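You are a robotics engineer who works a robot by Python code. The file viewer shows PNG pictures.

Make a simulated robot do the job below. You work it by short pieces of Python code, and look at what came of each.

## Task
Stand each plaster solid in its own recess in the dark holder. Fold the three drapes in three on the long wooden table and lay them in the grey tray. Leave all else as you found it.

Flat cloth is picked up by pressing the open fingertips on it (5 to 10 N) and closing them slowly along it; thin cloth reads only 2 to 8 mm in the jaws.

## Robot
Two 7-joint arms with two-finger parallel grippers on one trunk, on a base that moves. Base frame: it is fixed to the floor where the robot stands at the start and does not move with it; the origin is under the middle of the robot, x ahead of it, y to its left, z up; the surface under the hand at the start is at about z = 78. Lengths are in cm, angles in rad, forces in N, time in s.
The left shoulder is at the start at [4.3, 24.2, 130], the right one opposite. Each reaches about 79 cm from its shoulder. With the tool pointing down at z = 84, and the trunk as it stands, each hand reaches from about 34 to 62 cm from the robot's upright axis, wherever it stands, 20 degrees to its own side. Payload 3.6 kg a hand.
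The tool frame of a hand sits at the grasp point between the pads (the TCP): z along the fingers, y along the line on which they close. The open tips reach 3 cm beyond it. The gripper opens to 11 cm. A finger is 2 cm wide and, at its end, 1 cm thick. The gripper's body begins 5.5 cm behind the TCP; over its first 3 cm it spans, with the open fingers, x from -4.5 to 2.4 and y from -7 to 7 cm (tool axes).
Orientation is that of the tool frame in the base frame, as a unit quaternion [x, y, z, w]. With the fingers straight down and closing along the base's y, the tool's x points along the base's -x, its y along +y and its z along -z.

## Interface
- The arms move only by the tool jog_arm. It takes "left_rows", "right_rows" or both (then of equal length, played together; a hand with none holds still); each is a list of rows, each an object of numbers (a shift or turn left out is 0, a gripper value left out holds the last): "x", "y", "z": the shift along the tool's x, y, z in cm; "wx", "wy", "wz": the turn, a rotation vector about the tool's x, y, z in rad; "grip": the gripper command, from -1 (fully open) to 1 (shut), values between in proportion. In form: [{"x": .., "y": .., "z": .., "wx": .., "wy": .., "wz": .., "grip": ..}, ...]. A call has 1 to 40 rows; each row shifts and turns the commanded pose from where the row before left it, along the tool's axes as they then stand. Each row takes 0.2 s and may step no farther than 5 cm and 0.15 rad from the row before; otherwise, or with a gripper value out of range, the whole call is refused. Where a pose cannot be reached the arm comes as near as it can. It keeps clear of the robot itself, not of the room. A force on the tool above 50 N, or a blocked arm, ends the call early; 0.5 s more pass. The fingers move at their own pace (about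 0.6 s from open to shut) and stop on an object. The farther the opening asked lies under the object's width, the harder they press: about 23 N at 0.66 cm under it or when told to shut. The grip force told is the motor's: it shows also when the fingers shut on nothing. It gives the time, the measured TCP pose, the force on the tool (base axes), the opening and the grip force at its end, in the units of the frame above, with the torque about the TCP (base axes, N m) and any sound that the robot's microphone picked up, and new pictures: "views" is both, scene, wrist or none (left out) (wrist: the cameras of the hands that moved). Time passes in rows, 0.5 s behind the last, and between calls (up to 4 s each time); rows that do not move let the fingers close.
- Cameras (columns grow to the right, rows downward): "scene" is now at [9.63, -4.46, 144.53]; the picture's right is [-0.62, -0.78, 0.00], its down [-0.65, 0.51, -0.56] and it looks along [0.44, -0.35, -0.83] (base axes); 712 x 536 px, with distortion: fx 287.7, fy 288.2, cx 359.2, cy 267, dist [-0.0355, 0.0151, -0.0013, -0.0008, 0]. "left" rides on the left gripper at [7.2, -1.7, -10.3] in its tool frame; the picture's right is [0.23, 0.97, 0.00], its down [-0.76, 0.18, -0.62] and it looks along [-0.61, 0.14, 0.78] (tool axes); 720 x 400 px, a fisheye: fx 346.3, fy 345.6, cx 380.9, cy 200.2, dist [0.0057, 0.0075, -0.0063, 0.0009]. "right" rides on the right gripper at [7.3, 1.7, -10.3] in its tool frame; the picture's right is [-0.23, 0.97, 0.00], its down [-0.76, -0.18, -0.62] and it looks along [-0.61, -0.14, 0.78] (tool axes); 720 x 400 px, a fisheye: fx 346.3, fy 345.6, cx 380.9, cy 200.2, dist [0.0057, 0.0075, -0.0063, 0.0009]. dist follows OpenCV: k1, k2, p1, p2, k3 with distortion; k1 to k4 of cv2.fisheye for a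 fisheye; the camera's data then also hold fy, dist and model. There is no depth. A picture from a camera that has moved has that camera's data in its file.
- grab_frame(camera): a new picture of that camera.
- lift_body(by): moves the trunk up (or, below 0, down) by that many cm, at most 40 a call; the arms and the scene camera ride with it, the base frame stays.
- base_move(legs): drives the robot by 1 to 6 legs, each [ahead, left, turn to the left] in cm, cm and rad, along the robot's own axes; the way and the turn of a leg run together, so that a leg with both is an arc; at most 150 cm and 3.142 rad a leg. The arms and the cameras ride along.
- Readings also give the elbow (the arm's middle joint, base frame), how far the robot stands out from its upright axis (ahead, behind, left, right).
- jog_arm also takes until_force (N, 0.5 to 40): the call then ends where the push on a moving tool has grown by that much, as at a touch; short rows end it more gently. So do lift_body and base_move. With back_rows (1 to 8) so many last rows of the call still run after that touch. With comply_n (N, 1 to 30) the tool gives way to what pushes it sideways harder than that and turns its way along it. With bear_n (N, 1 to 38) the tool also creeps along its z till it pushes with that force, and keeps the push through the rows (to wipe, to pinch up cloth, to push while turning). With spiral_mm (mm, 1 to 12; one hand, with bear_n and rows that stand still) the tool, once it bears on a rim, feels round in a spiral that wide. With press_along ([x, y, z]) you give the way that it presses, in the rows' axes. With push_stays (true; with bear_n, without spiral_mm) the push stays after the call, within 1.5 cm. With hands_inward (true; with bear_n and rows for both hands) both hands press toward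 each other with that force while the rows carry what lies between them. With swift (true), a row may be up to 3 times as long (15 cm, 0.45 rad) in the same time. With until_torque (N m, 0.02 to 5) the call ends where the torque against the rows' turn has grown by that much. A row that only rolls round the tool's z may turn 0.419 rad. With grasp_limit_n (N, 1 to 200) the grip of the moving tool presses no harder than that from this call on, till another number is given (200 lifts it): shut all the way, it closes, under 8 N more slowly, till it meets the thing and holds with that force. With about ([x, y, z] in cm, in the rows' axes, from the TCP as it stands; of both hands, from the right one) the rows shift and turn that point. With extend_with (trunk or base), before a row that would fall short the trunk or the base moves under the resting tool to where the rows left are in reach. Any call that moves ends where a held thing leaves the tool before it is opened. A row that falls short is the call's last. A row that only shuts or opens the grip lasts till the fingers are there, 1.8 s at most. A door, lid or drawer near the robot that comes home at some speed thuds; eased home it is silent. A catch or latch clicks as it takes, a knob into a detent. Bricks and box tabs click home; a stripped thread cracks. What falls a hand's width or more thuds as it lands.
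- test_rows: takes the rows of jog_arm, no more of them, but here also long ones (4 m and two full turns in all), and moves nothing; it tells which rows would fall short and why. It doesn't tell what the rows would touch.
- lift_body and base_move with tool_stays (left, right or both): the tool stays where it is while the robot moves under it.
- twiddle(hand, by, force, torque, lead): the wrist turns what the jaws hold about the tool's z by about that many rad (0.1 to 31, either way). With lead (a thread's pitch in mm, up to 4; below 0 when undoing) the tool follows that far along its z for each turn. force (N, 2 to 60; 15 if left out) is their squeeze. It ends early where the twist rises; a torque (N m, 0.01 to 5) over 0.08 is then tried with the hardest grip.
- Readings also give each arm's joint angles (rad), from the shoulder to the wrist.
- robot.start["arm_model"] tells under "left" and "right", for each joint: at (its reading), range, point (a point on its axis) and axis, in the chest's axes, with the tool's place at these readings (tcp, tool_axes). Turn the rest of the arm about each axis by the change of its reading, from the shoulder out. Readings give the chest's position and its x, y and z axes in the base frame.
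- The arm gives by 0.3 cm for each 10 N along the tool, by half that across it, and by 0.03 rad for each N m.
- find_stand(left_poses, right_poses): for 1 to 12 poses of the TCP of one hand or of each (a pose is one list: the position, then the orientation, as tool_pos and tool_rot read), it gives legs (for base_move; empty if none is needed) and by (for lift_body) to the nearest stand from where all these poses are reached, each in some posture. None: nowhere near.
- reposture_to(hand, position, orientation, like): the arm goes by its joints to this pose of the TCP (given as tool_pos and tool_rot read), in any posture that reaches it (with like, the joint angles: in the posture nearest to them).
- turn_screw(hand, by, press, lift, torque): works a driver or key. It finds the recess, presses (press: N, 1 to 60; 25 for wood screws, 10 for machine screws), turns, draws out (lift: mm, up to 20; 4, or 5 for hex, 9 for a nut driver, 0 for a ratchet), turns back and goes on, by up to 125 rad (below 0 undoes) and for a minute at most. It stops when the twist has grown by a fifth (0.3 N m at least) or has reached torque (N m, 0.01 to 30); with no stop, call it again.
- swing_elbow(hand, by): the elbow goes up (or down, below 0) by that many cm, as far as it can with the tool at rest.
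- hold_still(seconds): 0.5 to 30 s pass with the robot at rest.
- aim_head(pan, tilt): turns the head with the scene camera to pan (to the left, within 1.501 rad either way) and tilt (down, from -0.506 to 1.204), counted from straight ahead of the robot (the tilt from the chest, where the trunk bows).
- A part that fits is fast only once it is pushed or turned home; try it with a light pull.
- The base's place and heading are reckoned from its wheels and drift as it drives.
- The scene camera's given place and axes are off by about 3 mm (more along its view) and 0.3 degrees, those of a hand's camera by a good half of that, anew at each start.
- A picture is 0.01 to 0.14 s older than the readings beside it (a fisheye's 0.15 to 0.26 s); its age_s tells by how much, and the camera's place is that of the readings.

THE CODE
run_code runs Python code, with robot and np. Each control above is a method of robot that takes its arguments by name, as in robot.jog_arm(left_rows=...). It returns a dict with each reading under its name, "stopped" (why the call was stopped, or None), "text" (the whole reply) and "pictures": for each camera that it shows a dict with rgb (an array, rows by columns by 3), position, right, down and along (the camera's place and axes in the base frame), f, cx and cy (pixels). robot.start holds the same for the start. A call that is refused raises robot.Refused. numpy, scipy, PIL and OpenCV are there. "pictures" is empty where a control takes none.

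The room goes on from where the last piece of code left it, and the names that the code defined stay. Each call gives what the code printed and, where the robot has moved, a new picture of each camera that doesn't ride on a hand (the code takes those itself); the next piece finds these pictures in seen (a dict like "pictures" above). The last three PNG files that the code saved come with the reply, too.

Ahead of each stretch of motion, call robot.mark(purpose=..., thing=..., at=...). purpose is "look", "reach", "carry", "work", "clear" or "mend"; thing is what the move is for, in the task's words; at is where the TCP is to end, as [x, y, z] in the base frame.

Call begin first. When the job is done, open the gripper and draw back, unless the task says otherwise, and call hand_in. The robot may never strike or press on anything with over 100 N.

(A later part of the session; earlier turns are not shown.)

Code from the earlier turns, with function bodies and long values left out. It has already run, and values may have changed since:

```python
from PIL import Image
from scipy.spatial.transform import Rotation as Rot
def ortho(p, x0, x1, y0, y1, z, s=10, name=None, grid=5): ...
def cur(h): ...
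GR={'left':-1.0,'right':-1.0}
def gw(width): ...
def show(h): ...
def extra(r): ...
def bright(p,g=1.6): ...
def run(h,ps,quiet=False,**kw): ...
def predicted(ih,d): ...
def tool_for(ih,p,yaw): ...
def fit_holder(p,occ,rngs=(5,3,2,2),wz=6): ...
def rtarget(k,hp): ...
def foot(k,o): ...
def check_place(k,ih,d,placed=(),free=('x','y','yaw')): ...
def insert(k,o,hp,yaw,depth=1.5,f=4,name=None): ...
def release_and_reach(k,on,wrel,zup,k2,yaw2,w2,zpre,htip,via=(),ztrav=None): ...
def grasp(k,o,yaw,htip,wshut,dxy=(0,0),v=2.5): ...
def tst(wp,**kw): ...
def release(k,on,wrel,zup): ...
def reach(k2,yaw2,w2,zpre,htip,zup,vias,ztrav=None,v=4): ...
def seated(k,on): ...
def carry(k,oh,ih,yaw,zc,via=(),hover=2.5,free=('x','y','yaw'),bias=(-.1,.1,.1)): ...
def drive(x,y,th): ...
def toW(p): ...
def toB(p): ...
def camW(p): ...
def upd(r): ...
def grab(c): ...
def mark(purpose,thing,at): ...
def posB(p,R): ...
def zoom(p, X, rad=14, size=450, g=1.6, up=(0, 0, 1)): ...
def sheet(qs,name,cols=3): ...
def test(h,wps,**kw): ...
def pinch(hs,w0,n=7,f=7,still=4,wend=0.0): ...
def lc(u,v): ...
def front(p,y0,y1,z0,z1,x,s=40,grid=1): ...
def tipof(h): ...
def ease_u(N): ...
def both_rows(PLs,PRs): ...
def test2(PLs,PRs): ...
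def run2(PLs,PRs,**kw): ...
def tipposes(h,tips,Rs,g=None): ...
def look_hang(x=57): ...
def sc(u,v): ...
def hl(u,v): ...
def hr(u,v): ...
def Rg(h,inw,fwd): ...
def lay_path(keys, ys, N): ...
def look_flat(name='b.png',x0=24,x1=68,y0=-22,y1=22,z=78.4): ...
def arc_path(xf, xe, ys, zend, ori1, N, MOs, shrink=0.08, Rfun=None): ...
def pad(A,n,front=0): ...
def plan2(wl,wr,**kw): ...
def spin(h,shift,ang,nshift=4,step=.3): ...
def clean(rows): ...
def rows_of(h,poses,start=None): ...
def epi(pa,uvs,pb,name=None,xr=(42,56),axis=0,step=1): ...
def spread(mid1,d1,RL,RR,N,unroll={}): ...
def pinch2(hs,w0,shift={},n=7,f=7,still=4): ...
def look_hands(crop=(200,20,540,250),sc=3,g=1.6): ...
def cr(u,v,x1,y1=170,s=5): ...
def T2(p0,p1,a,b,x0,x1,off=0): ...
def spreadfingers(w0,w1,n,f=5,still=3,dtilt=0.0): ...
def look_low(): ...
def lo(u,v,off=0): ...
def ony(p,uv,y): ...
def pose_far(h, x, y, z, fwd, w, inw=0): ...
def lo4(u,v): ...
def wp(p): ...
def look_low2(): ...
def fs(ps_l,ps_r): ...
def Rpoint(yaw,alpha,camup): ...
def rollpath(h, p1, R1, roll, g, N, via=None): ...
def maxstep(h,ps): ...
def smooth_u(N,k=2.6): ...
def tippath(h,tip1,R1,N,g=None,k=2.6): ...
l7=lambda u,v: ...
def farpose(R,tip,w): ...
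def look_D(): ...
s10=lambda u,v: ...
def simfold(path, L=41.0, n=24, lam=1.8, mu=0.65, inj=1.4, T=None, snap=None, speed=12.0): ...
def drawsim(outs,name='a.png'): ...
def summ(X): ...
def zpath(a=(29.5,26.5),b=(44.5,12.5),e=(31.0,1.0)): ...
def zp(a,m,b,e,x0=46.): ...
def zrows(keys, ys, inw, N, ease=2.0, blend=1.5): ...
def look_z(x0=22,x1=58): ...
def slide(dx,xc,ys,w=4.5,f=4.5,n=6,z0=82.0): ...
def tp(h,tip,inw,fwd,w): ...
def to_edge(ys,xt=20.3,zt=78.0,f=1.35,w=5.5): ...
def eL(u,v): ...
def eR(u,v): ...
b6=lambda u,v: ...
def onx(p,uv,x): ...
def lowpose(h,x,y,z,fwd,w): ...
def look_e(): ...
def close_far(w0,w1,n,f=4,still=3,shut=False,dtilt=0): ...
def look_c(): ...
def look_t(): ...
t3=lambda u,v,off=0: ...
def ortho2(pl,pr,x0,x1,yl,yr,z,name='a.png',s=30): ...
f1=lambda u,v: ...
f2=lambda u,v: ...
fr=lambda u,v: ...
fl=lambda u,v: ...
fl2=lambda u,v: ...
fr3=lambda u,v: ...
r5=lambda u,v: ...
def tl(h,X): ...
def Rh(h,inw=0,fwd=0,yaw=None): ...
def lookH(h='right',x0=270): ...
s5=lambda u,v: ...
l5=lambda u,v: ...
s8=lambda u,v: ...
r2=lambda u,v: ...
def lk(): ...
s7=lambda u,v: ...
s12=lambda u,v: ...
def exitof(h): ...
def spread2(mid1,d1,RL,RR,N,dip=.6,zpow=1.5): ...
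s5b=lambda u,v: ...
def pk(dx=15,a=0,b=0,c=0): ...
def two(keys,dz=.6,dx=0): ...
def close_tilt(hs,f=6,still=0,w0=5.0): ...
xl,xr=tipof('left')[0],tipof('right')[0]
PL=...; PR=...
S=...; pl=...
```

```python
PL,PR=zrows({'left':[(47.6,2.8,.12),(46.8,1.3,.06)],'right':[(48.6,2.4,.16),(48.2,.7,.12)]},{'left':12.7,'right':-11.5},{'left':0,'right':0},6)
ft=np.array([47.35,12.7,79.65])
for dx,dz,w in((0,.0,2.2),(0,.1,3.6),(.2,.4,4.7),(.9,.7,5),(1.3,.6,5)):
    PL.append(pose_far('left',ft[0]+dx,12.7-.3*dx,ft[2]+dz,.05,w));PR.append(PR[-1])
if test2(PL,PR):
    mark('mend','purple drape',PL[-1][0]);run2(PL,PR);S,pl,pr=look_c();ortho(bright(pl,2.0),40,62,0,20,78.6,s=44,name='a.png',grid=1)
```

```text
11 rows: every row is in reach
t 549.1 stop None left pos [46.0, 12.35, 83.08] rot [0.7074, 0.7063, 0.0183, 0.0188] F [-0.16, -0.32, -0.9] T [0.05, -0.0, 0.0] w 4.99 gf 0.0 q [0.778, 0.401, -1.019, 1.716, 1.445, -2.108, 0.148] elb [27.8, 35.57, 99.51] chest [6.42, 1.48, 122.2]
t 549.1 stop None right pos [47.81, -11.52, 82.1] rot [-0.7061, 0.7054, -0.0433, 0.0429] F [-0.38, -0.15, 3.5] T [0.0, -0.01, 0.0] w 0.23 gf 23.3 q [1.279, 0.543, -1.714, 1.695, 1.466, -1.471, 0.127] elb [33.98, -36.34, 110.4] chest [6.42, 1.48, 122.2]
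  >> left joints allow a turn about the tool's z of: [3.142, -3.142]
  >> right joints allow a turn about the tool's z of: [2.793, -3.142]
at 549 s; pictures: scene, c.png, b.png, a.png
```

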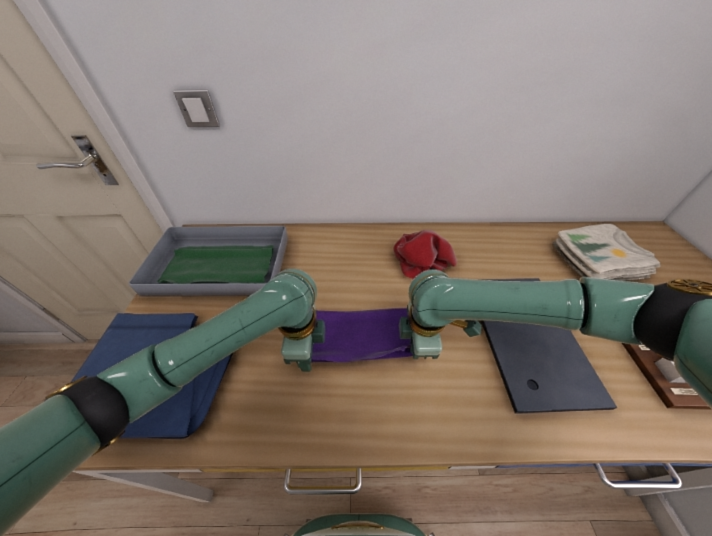

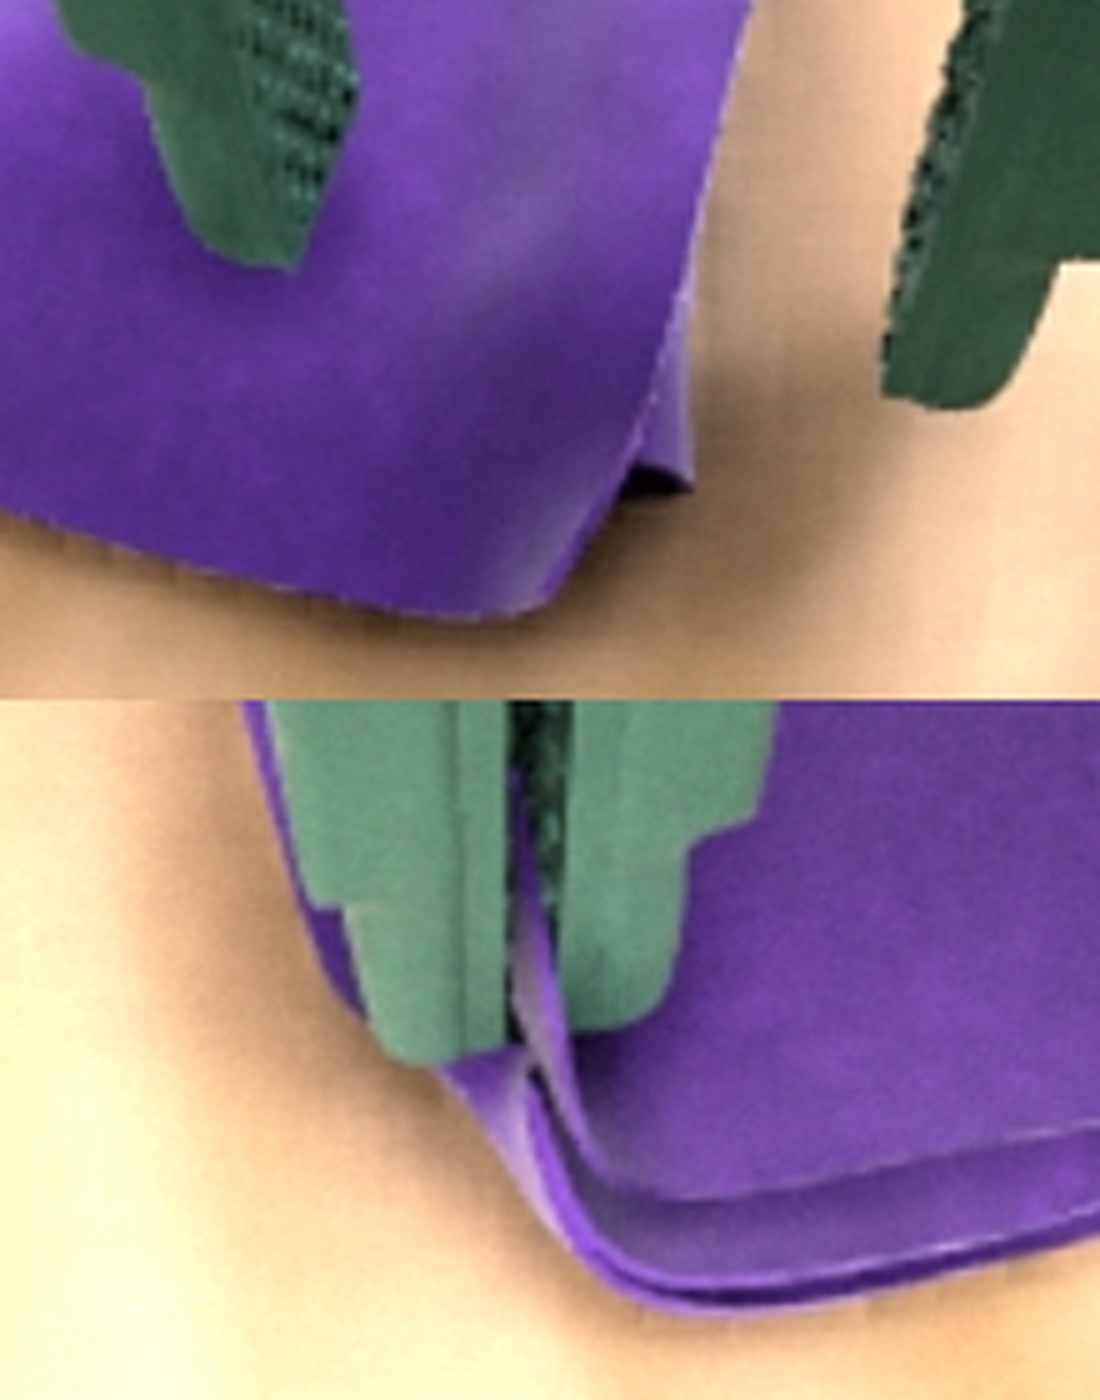

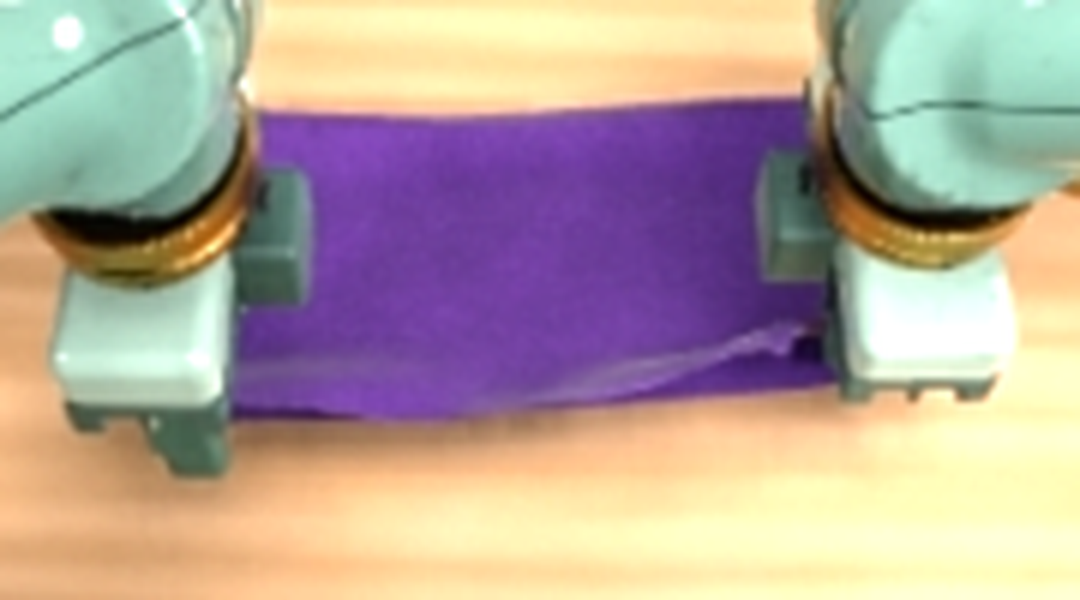

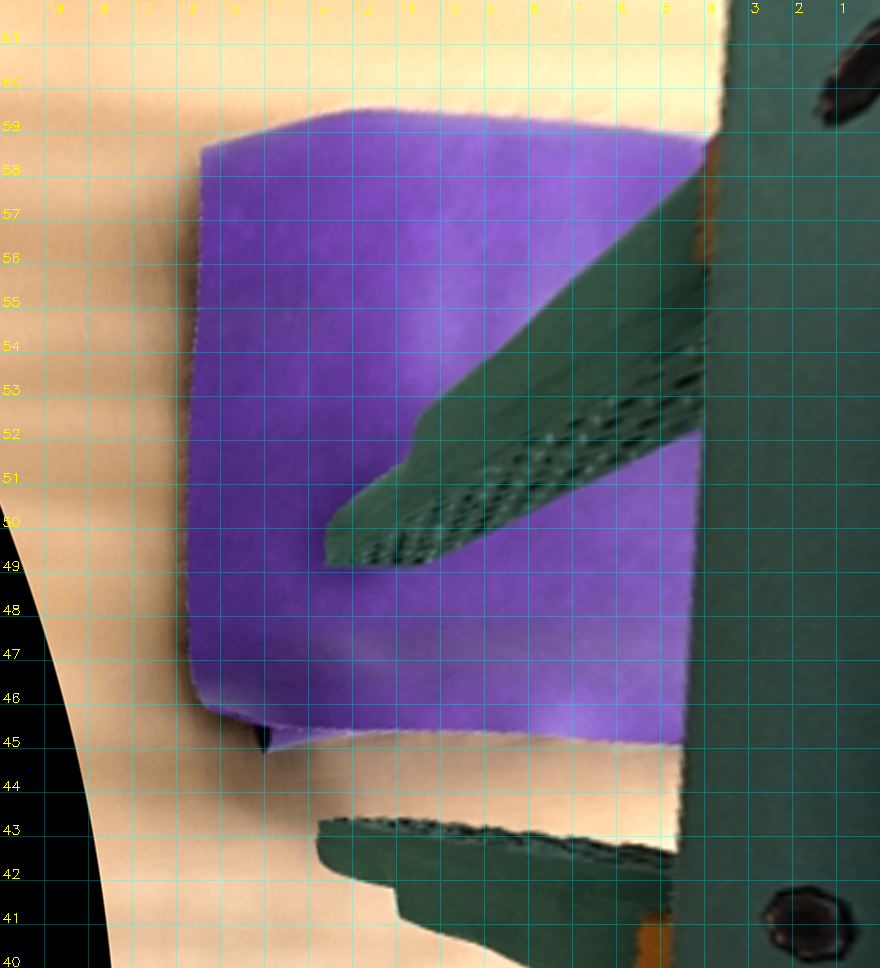

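```python
q=[pose_far('left',48.7,y,z,.06,5) for y,z in((12.0,79.7),(11.9,79.1),(11.9,78.9))]
mark('mend','purple drape',q[-1][0]);run('left',q,quiet=True)
def close_part(h,sched,f=6,still=0,w0=5.0,shut=False):
    p,R=cur(h);yd=R.apply([0,1,0]);yd*=np.sign(yd[0]);ft=p+R.apply([0,0,3])+yd*w0/2;z=R.apply([0,0,1]);f0=np.arctan2(z[0],-z[2])
    q=[(p,R,gw(w0))]*still+[farpose(Rot.from_euler('y',-(fw-f0))*R,ft,w) for w,fw in sched]
    if shut: q.append((q[-1][0],q[-1][1],1.0))
    r=upd(robot.jog_arm(bear_n=f,**{h+'_rows':rows_of(h,q)}));GR[h]=q[-1][2];show(h);extra(r)
close_part('left',((4.5,.06),(4.0,.06),(3.5,.063),(3.05,.068),(2.6,.075),(2.1,.085)),still=3)
S,pl,pr=look_c()
```

```text
>> left joints allow a turn about the tool's z of: [3.142, -3.316]
t 552.0 stop None left pos [47.29, 11.82, 81.32] rot [0.7076, 0.7053, 0.031, 0.03] F [-2.15, -1.29, 5.8] T [0.11, -0.08, -0.01] w 1.9 gf 0.5 q [0.768, 0.368, -1.025, 1.635, 1.33, -2.011, 0.058] elb [27.76, 34.54, 99.0] chest [6.35, 1.44, 122.23]
  >> left joints allow a turn about the tool's z of: [3.142, -3.316]
at 552 s; pictures: scene, c.png, b.png
```

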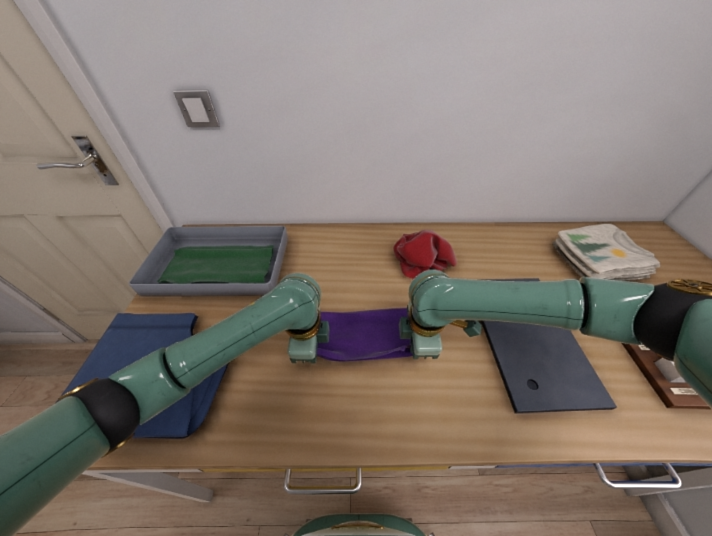

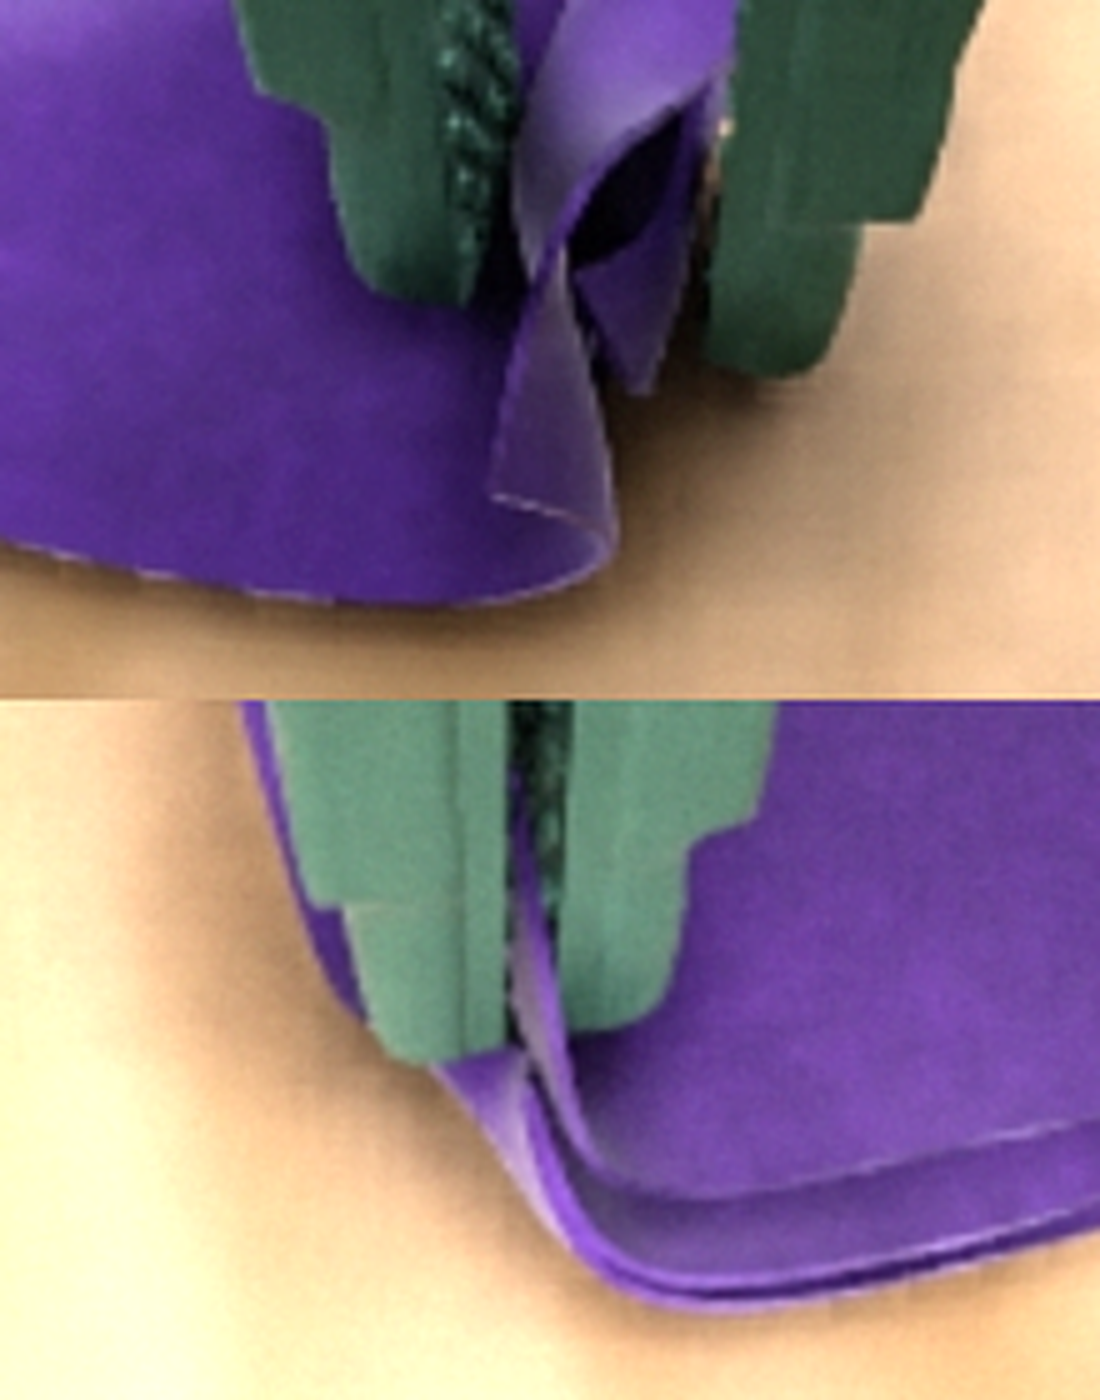

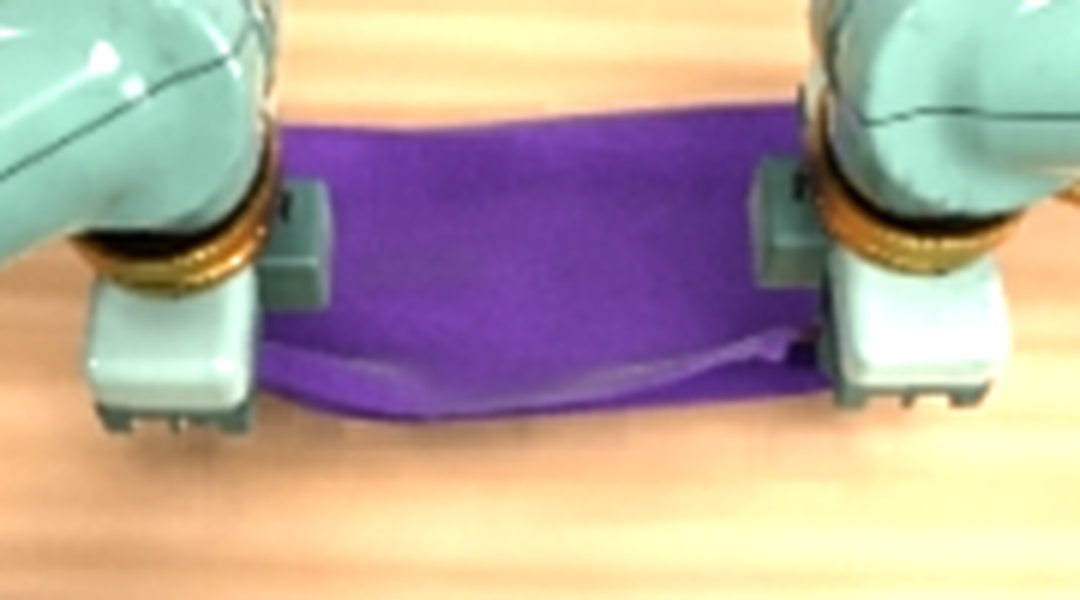

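```python
close_part('left',((1.5,.097),(1.0,.108),(.5,.115)),w0=2.0,shut=True,f=5)
S,pl,pr=look_c()
```

```text
t 557.8 stop None left pos [48.02, 11.79, 81.36] rot [0.7051, 0.7067, 0.0418, 0.0414] F [-1.36, -1.19, 4.8] T [0.05, -0.04, 0.0] w 0.55 gf 4.6 q [0.77, 0.367, -1.023, 1.63, 1.29, -1.981, 0.044] elb [27.77, 34.45, 98.99] chest [6.36, 1.45, 122.23]
  >> left joints allow a turn about the tool's z of: [3.142, -3.491]
at 558 s; pictures: scene, c.png, b.png
```

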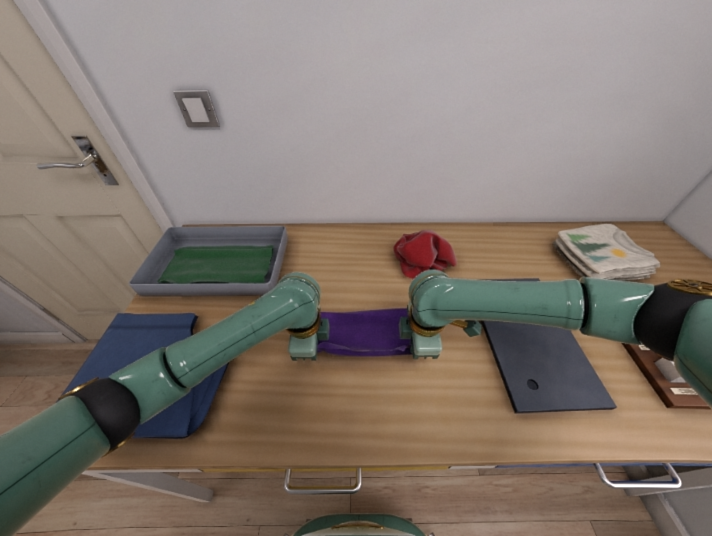

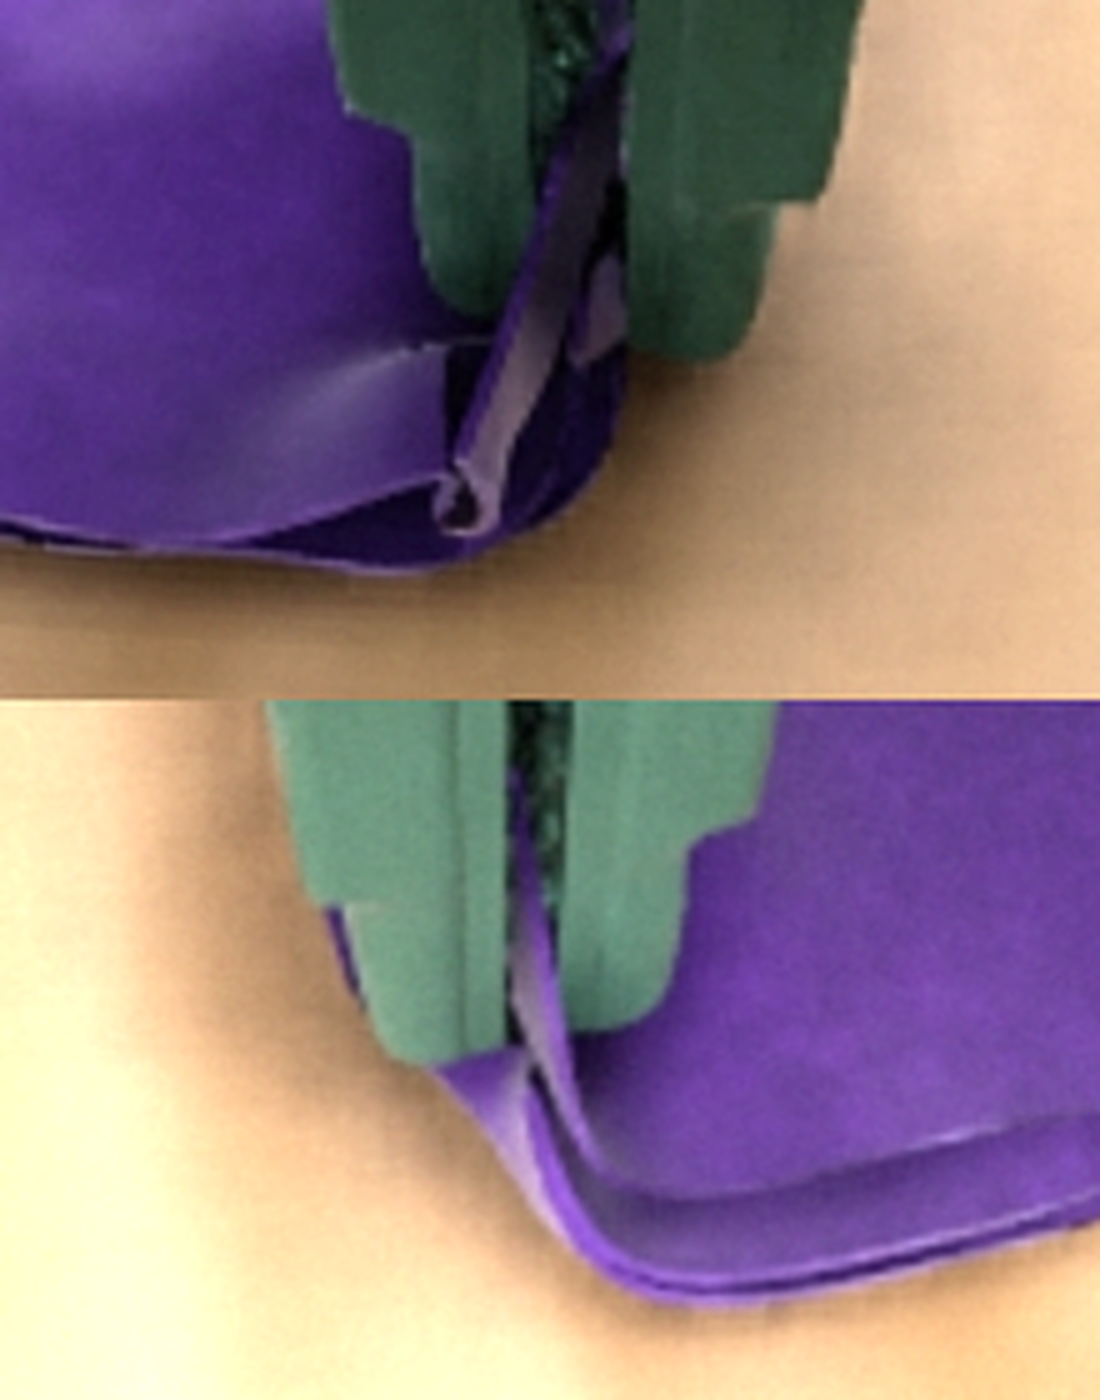

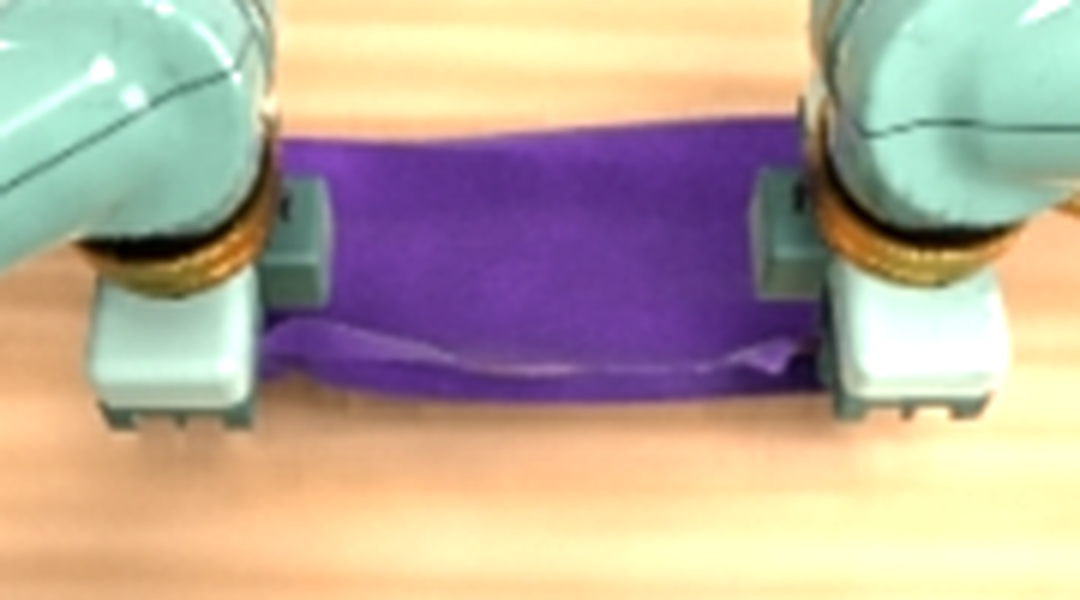

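```python
xl,xr=tipof('left')[0],tipof('right')[0]
PL,PR=zrows({'left':[(xl+.1,2,.13),(50.1,6,.25)],'right':[(xr+.1,2,.14),(50.1,6,.25)]},{'left':12.0,'right':-11.5},{'left':0,'right':0},7)
PL=[(*cur('left'),1.0)]+PL;PR=[(*cur('right'),1.0)]+PR
def look_p():
    S,pl,pr=look_c()
    Image.fromarray(np.vstack([bright(pl,2.2)['rgb'][0:190,220:560][::-1,::-1],bright(pr,2.0)['rgb'][0:190,200:540][::-1,::-1]])).resize((1190,1330),Image.LANCZOS).save('c.png');return S,pl,pr
if test2(PL,PR):
    mark('carry','purple drape',PR[-1][0]);run2(PL,PR);S,pl,pr=look_p()
```

```text
8 rows: every row is in reach
t 559.9 stop None left pos [49.44, 12.09, 86.91] rot [0.702, 0.7011, 0.088, 0.0895] F [-0.75, -0.4, -1.1] T [0.04, -0.11, 0.01] w 0.47 gf 2.9 q [0.822, 0.412, -1.009, 1.789, 1.302, -2.068, 0.143] elb [28.81, 35.8, 100.49] chest [6.45, 1.48, 122.18]
t 559.9 stop None right pos [49.43, -11.46, 87.07] rot [-0.701, 0.7028, -0.0888, 0.0829] F [-0.19, -0.13, -0.4] T [0.03, -0.02, 0.0] w 0.23 gf 23.2 q [1.363, 0.579, -1.695, 1.815, 1.433, -1.545, 0.237] elb [34.44, -37.39, 112.82] chest [6.45, 1.48, 122.18]
  >> left joints allow a turn about the tool's z of: [3.142, -3.316]
  >> right joints allow a turn about the tool's z of: [2.793, -3.142]
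at 560 s; pictures: scene, b.png, c.png
```

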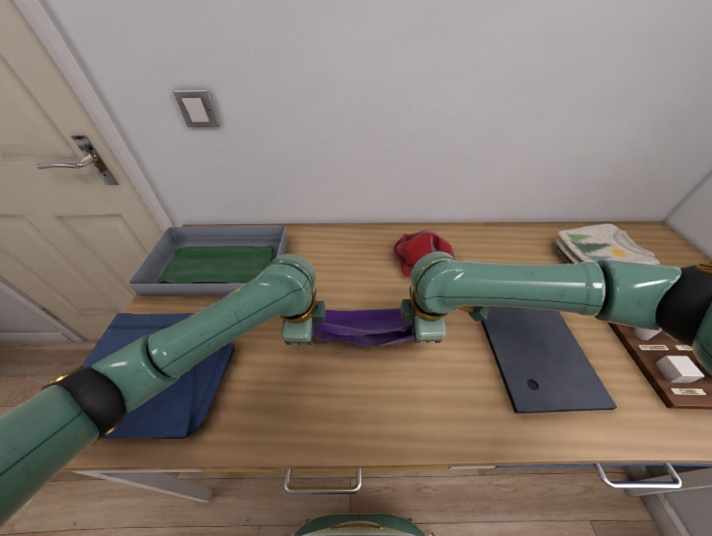

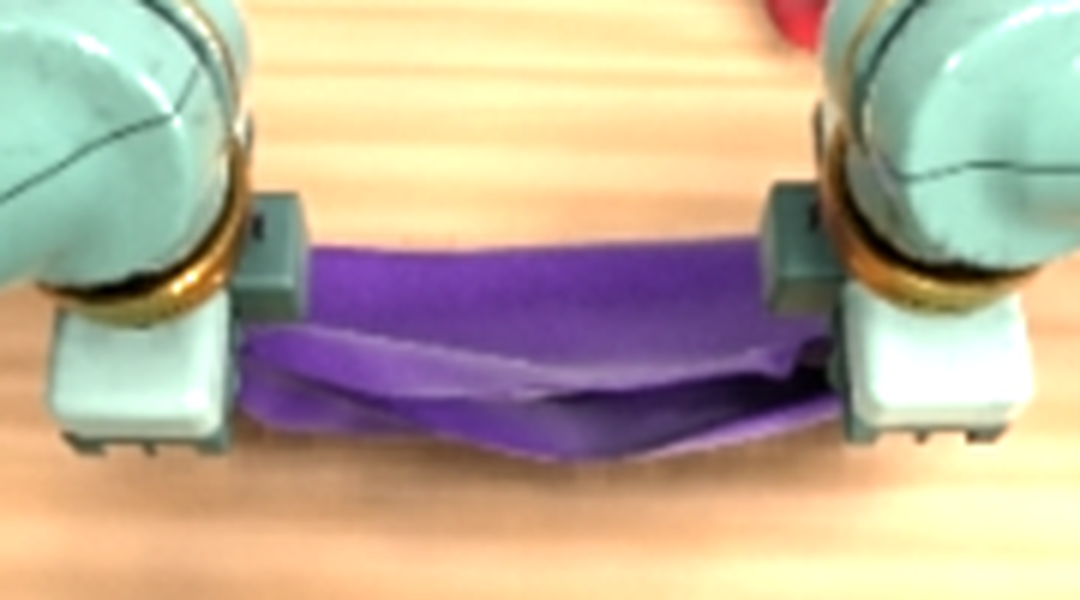

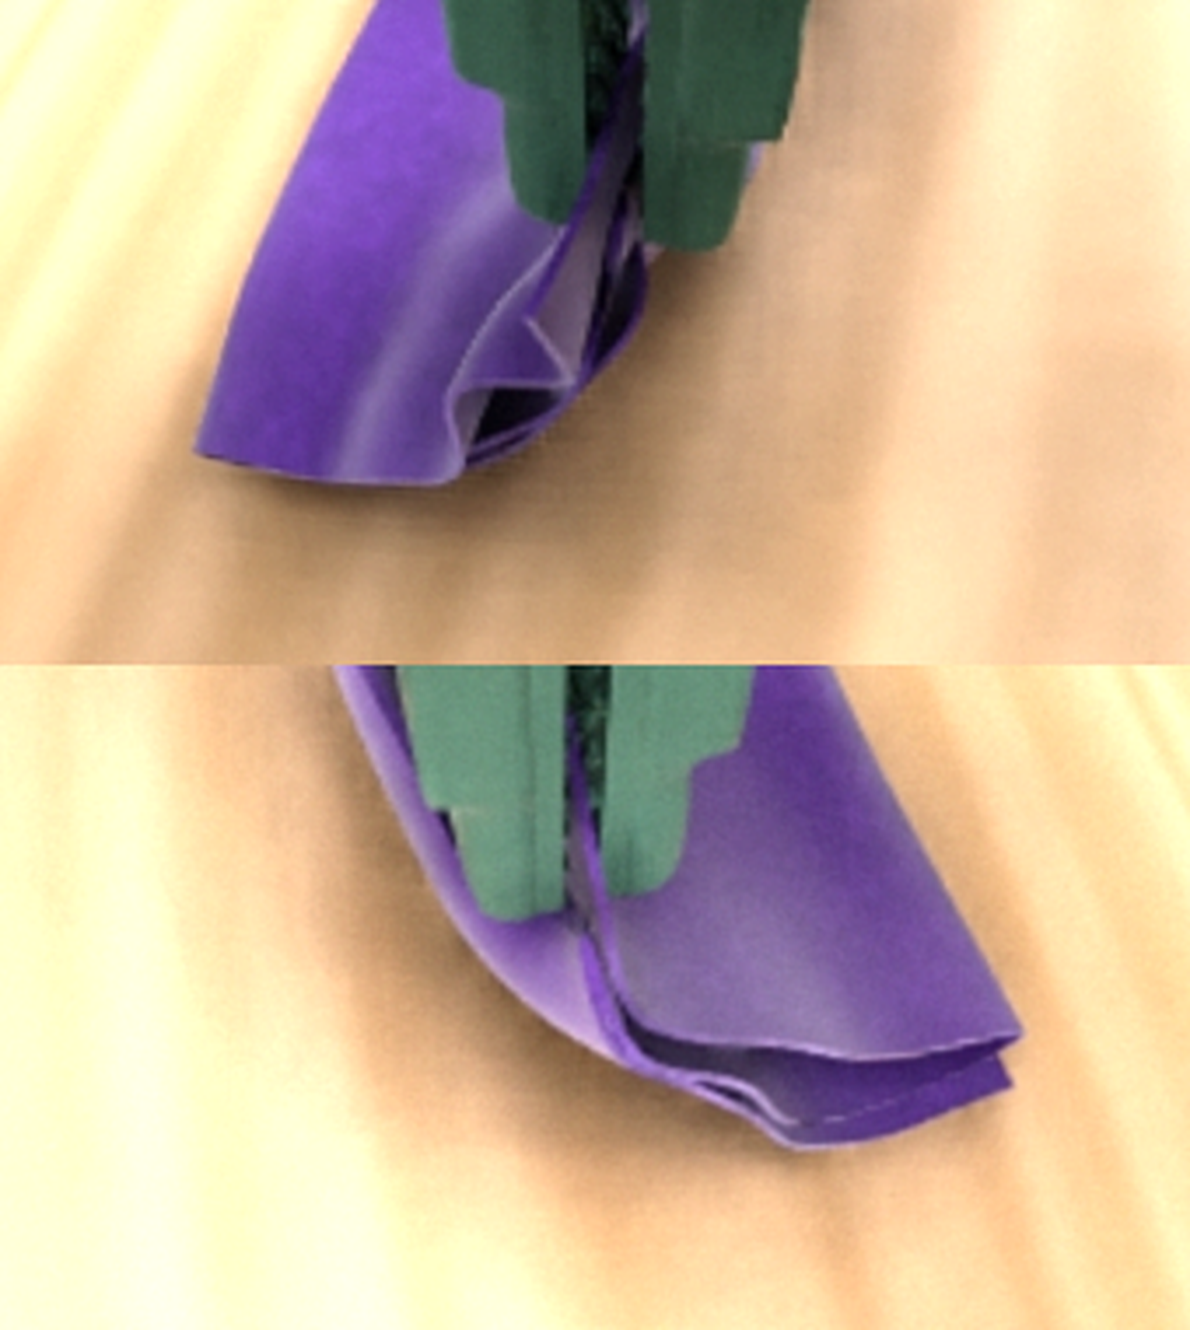

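```python
print(rows_of('left',[(*cur('left'),1.0)]))
r=upd(robot.jog_arm(left_rows=[{'grip':1.0}]));show('left');extra(r)
```

```text
[{'x': 0.0, 'y': 0.0, 'z': 0.0, 'wx': 0.0, 'wy': 0.0, 'wz': 0.0, 'grip': 1.0}]
t 560.4 stop None left pos [49.41, 12.08, 86.89] rot [0.702, 0.7011, 0.088, 0.0895] F [-0.36, -0.35, -0.7] T [0.04, -0.06, 0.01] w 0.47 gf 3.4 q [0.822, 0.412, -1.011, 1.791, 1.3, -2.068, 0.143] elb [28.7, 35.8, 100.5] chest [6.44, 1.48, 122.18]
  >> left_mean force: [-0.48, -0.3, -0.6]
  >> right_mean force: [-0.22, -0.08, -0.37]
  >> left joints allow a turn about the tool's z of: [3.142, -3.316]
at 560 s; pictures: scene
```

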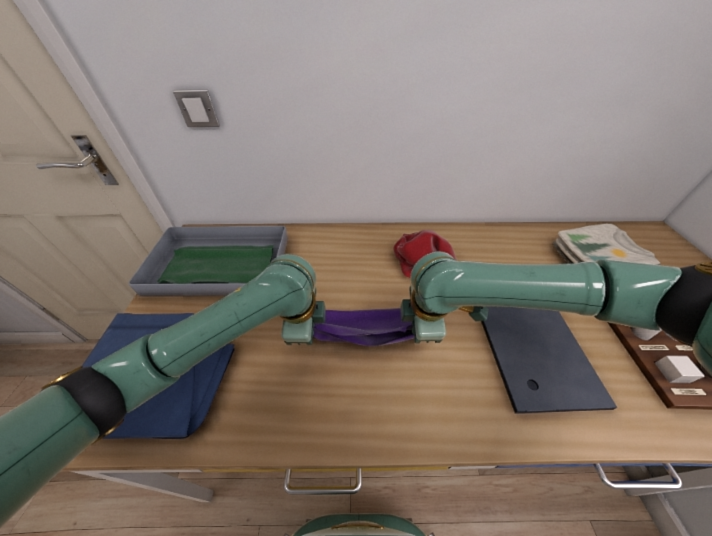

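```python
r=upd(robot.jog_arm(left_rows=[{'grip':1.0}],grasp_limit_n=22));show('left');extra(r)
```

```text
t 560.7 stop None left pos [49.41, 12.08, 86.89] rot [0.702, 0.7011, 0.088, 0.0895] F [-0.34, -0.45, -0.6] T [0.05, -0.05, 0.01] w 0.47 gf 3.3 q [0.822, 0.412, -1.011, 1.791, 1.3, -2.068, 0.143] elb [28.7, 35.8, 100.5] chest [6.44, 1.47, 122.18]
  >> left_mean force: [-0.45, -0.31, -0.61]
  >> right_mean force: [-0.24, -0.1, -0.38]
  >> left joints allow a turn about the tool's z of: [3.142, -3.316]
at 561 s; pictures: scene
```

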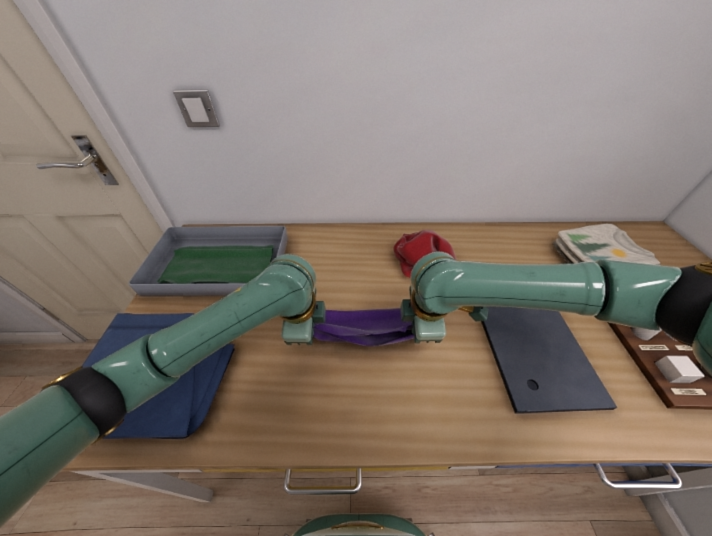

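```python
PL,PR=zrows({'left':[(48.6,2.2,.15),(48.35,.45,.12)],'right':[(48.6,2.3,.16),(48.3,.8,.12)]},{'left':12.1,'right':-11.5},{'left':0,'right':0},6)
mark('mend','purple drape',PL[-1][0]);run2(PL,PR,grasp_limit_n=200)
r=upd(robot.jog_arm(left_rows=[{'grip':gw(1.05)},{'grip':1.0}]));show('left');extra(r)
S,pl,pr=look_c()
```

```text
t 562.3 stop None left pos [48.04, 12.07, 81.8] rot [0.7065, 0.7052, 0.0428, 0.0413] F [-0.68, -0.19, 0.7] T [-0.0, -0.04, 0.0] w 0.47 gf 3.0 q [0.78, 0.379, -1.031, 1.646, 1.309, -1.991, 0.054] elb [28.03, 34.78, 99.3] chest [6.4, 1.47, 122.19]
t 562.3 stop None right pos [47.92, -11.56, 82.14] rot [-0.7054, 0.7058, -0.044, 0.048] F [-0.68, -0.19, 2.9] T [0.03, -0.04, 0.0] w 0.23 gf 23.2 q [1.274, 0.548, -1.705, 1.696, 1.457, -1.466, 0.124] elb [33.93, -36.55, 110.31] chest [6.4, 1.47, 122.19]
  >> left joints allow a turn about the tool's z of: [3.142, -3.316]
  >> right joints allow a turn about the tool's z of: [2.793, -3.142]
t 572.5 stop None left pos [47.96, 12.07, 81.78] rot [0.7065, 0.7052, 0.0428, 0.0413] F [-0.66, -0.39, 1.0] T [0.02, -0.09, 0.0] w 0.44 gf 6.9 q [0.78, 0.38, -1.031, 1.648, 1.309, -1.993, 0.056] elb [27.92, 34.88, 99.3] chest [6.41, 1.47, 122.19]
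  >> left_mean force: [-0.6, -0.16, 0.38]
  >> right_mean force: [-0.58, -0.11, 2.77]
  >> left joints allow a turn about the tool's z of: [3.142, -3.316]
at 573 s; pictures: scene, c.png, b.png
```

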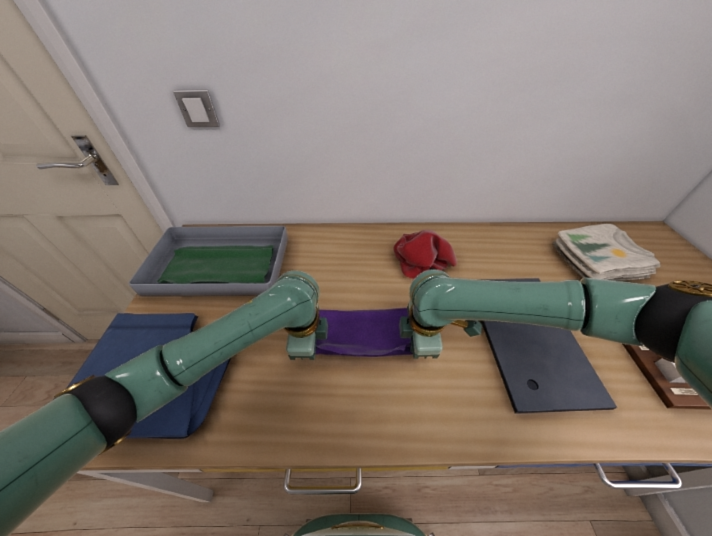

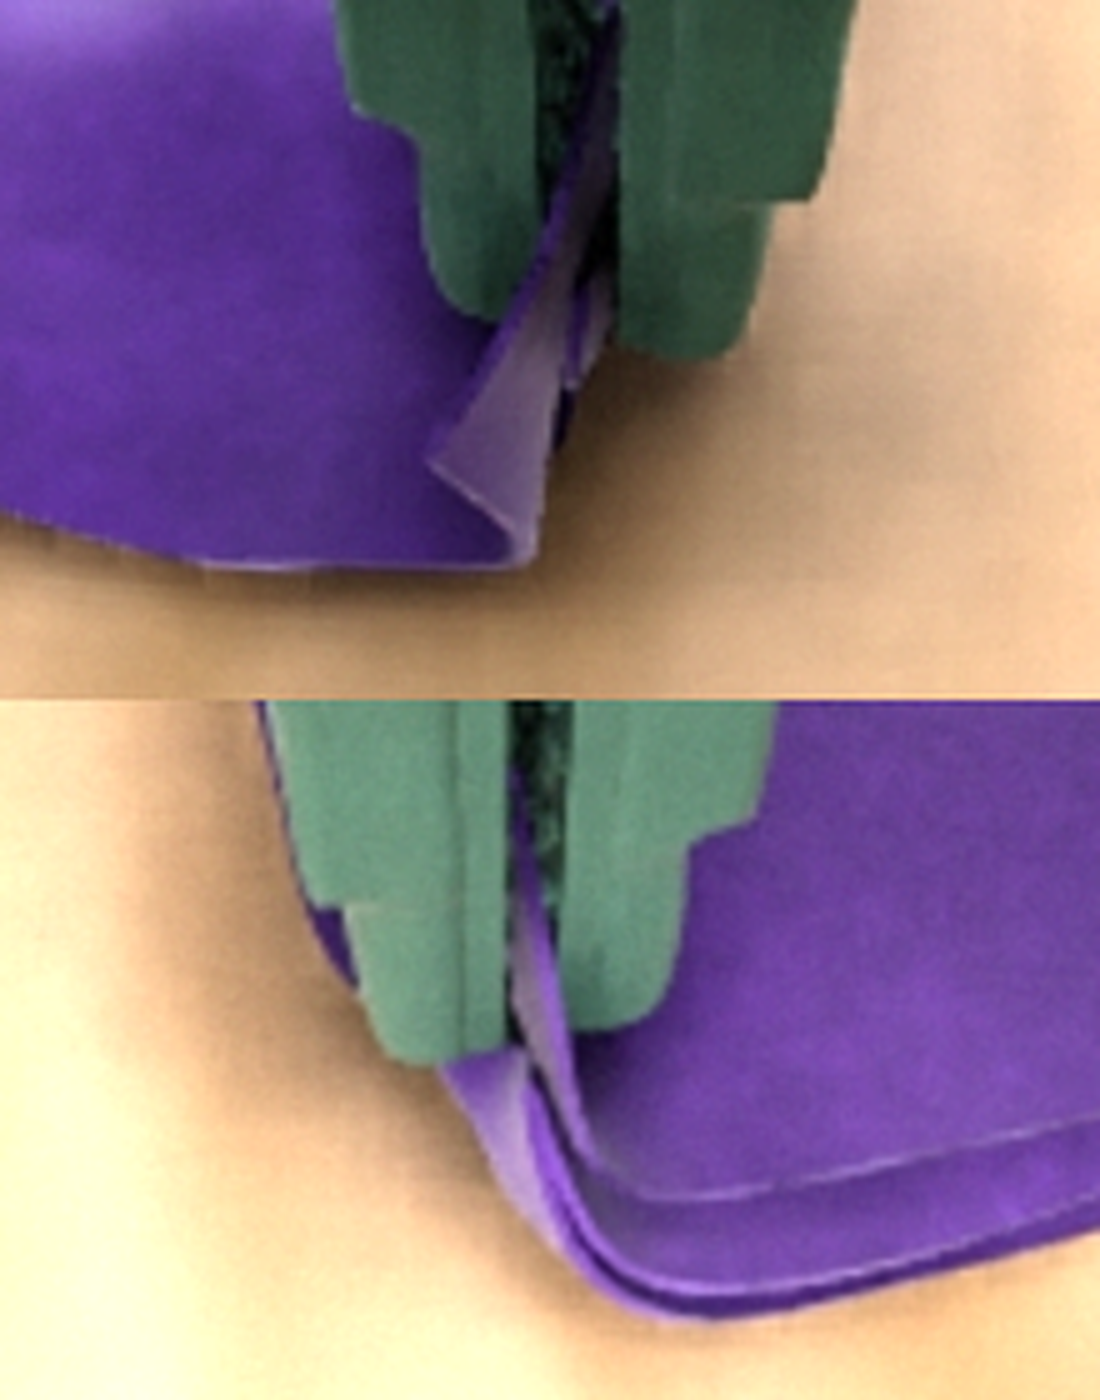

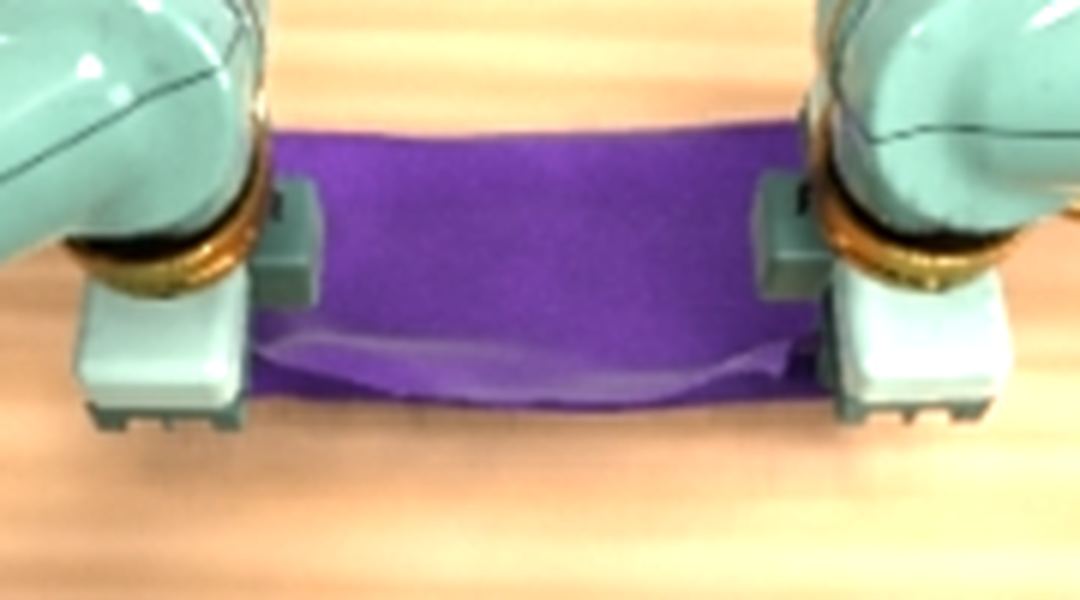

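```python
PL,PR=zrows([(48.6,2.2,.15),(50.3,6,.25),(52,9.5,.33)],{'left':12.45,'right':-11.75},{'left':0,'right':0},8)
if test2(PL,PR):
    mark('carry','purple drape',PR[-1][0]);run2(PL,PR);S,pl,pr=look_p()
```

```text
8 rows: every row is in reach
t 574.6 stop None left pos [51.14, 12.5, 90.62] rot [0.6982, 0.6968, 0.1168, 0.1157] F [-0.22, -0.63, -0.6] T [0.06, -0.01, 0.02] w 0.44 gf 6.5 q [0.885, 0.428, -1.0, 1.838, 1.319, -2.107, 0.176] elb [29.93, 36.36, 102.0] chest [6.43, 1.46, 122.29]
t 574.6 stop None right pos [51.17, -11.74, 90.5] rot [-0.6985, 0.6978, -0.1119, 0.1125] F [-0.4, -0.05, -0.3] T [0.03, -0.03, 0.01] w 0.23 gf 23.2 q [1.428, 0.602, -1.684, 1.854, 1.426, -1.557, 0.248] elb [34.62, -37.97, 114.71] chest [6.43, 1.46, 122.29]
  >> left joints allow a turn about the tool's z of: [3.142, -3.316]
  >> right joints allow a turn about the tool's z of: [2.793, -3.316]
at 575 s; pictures: scene, b.png, c.png
```

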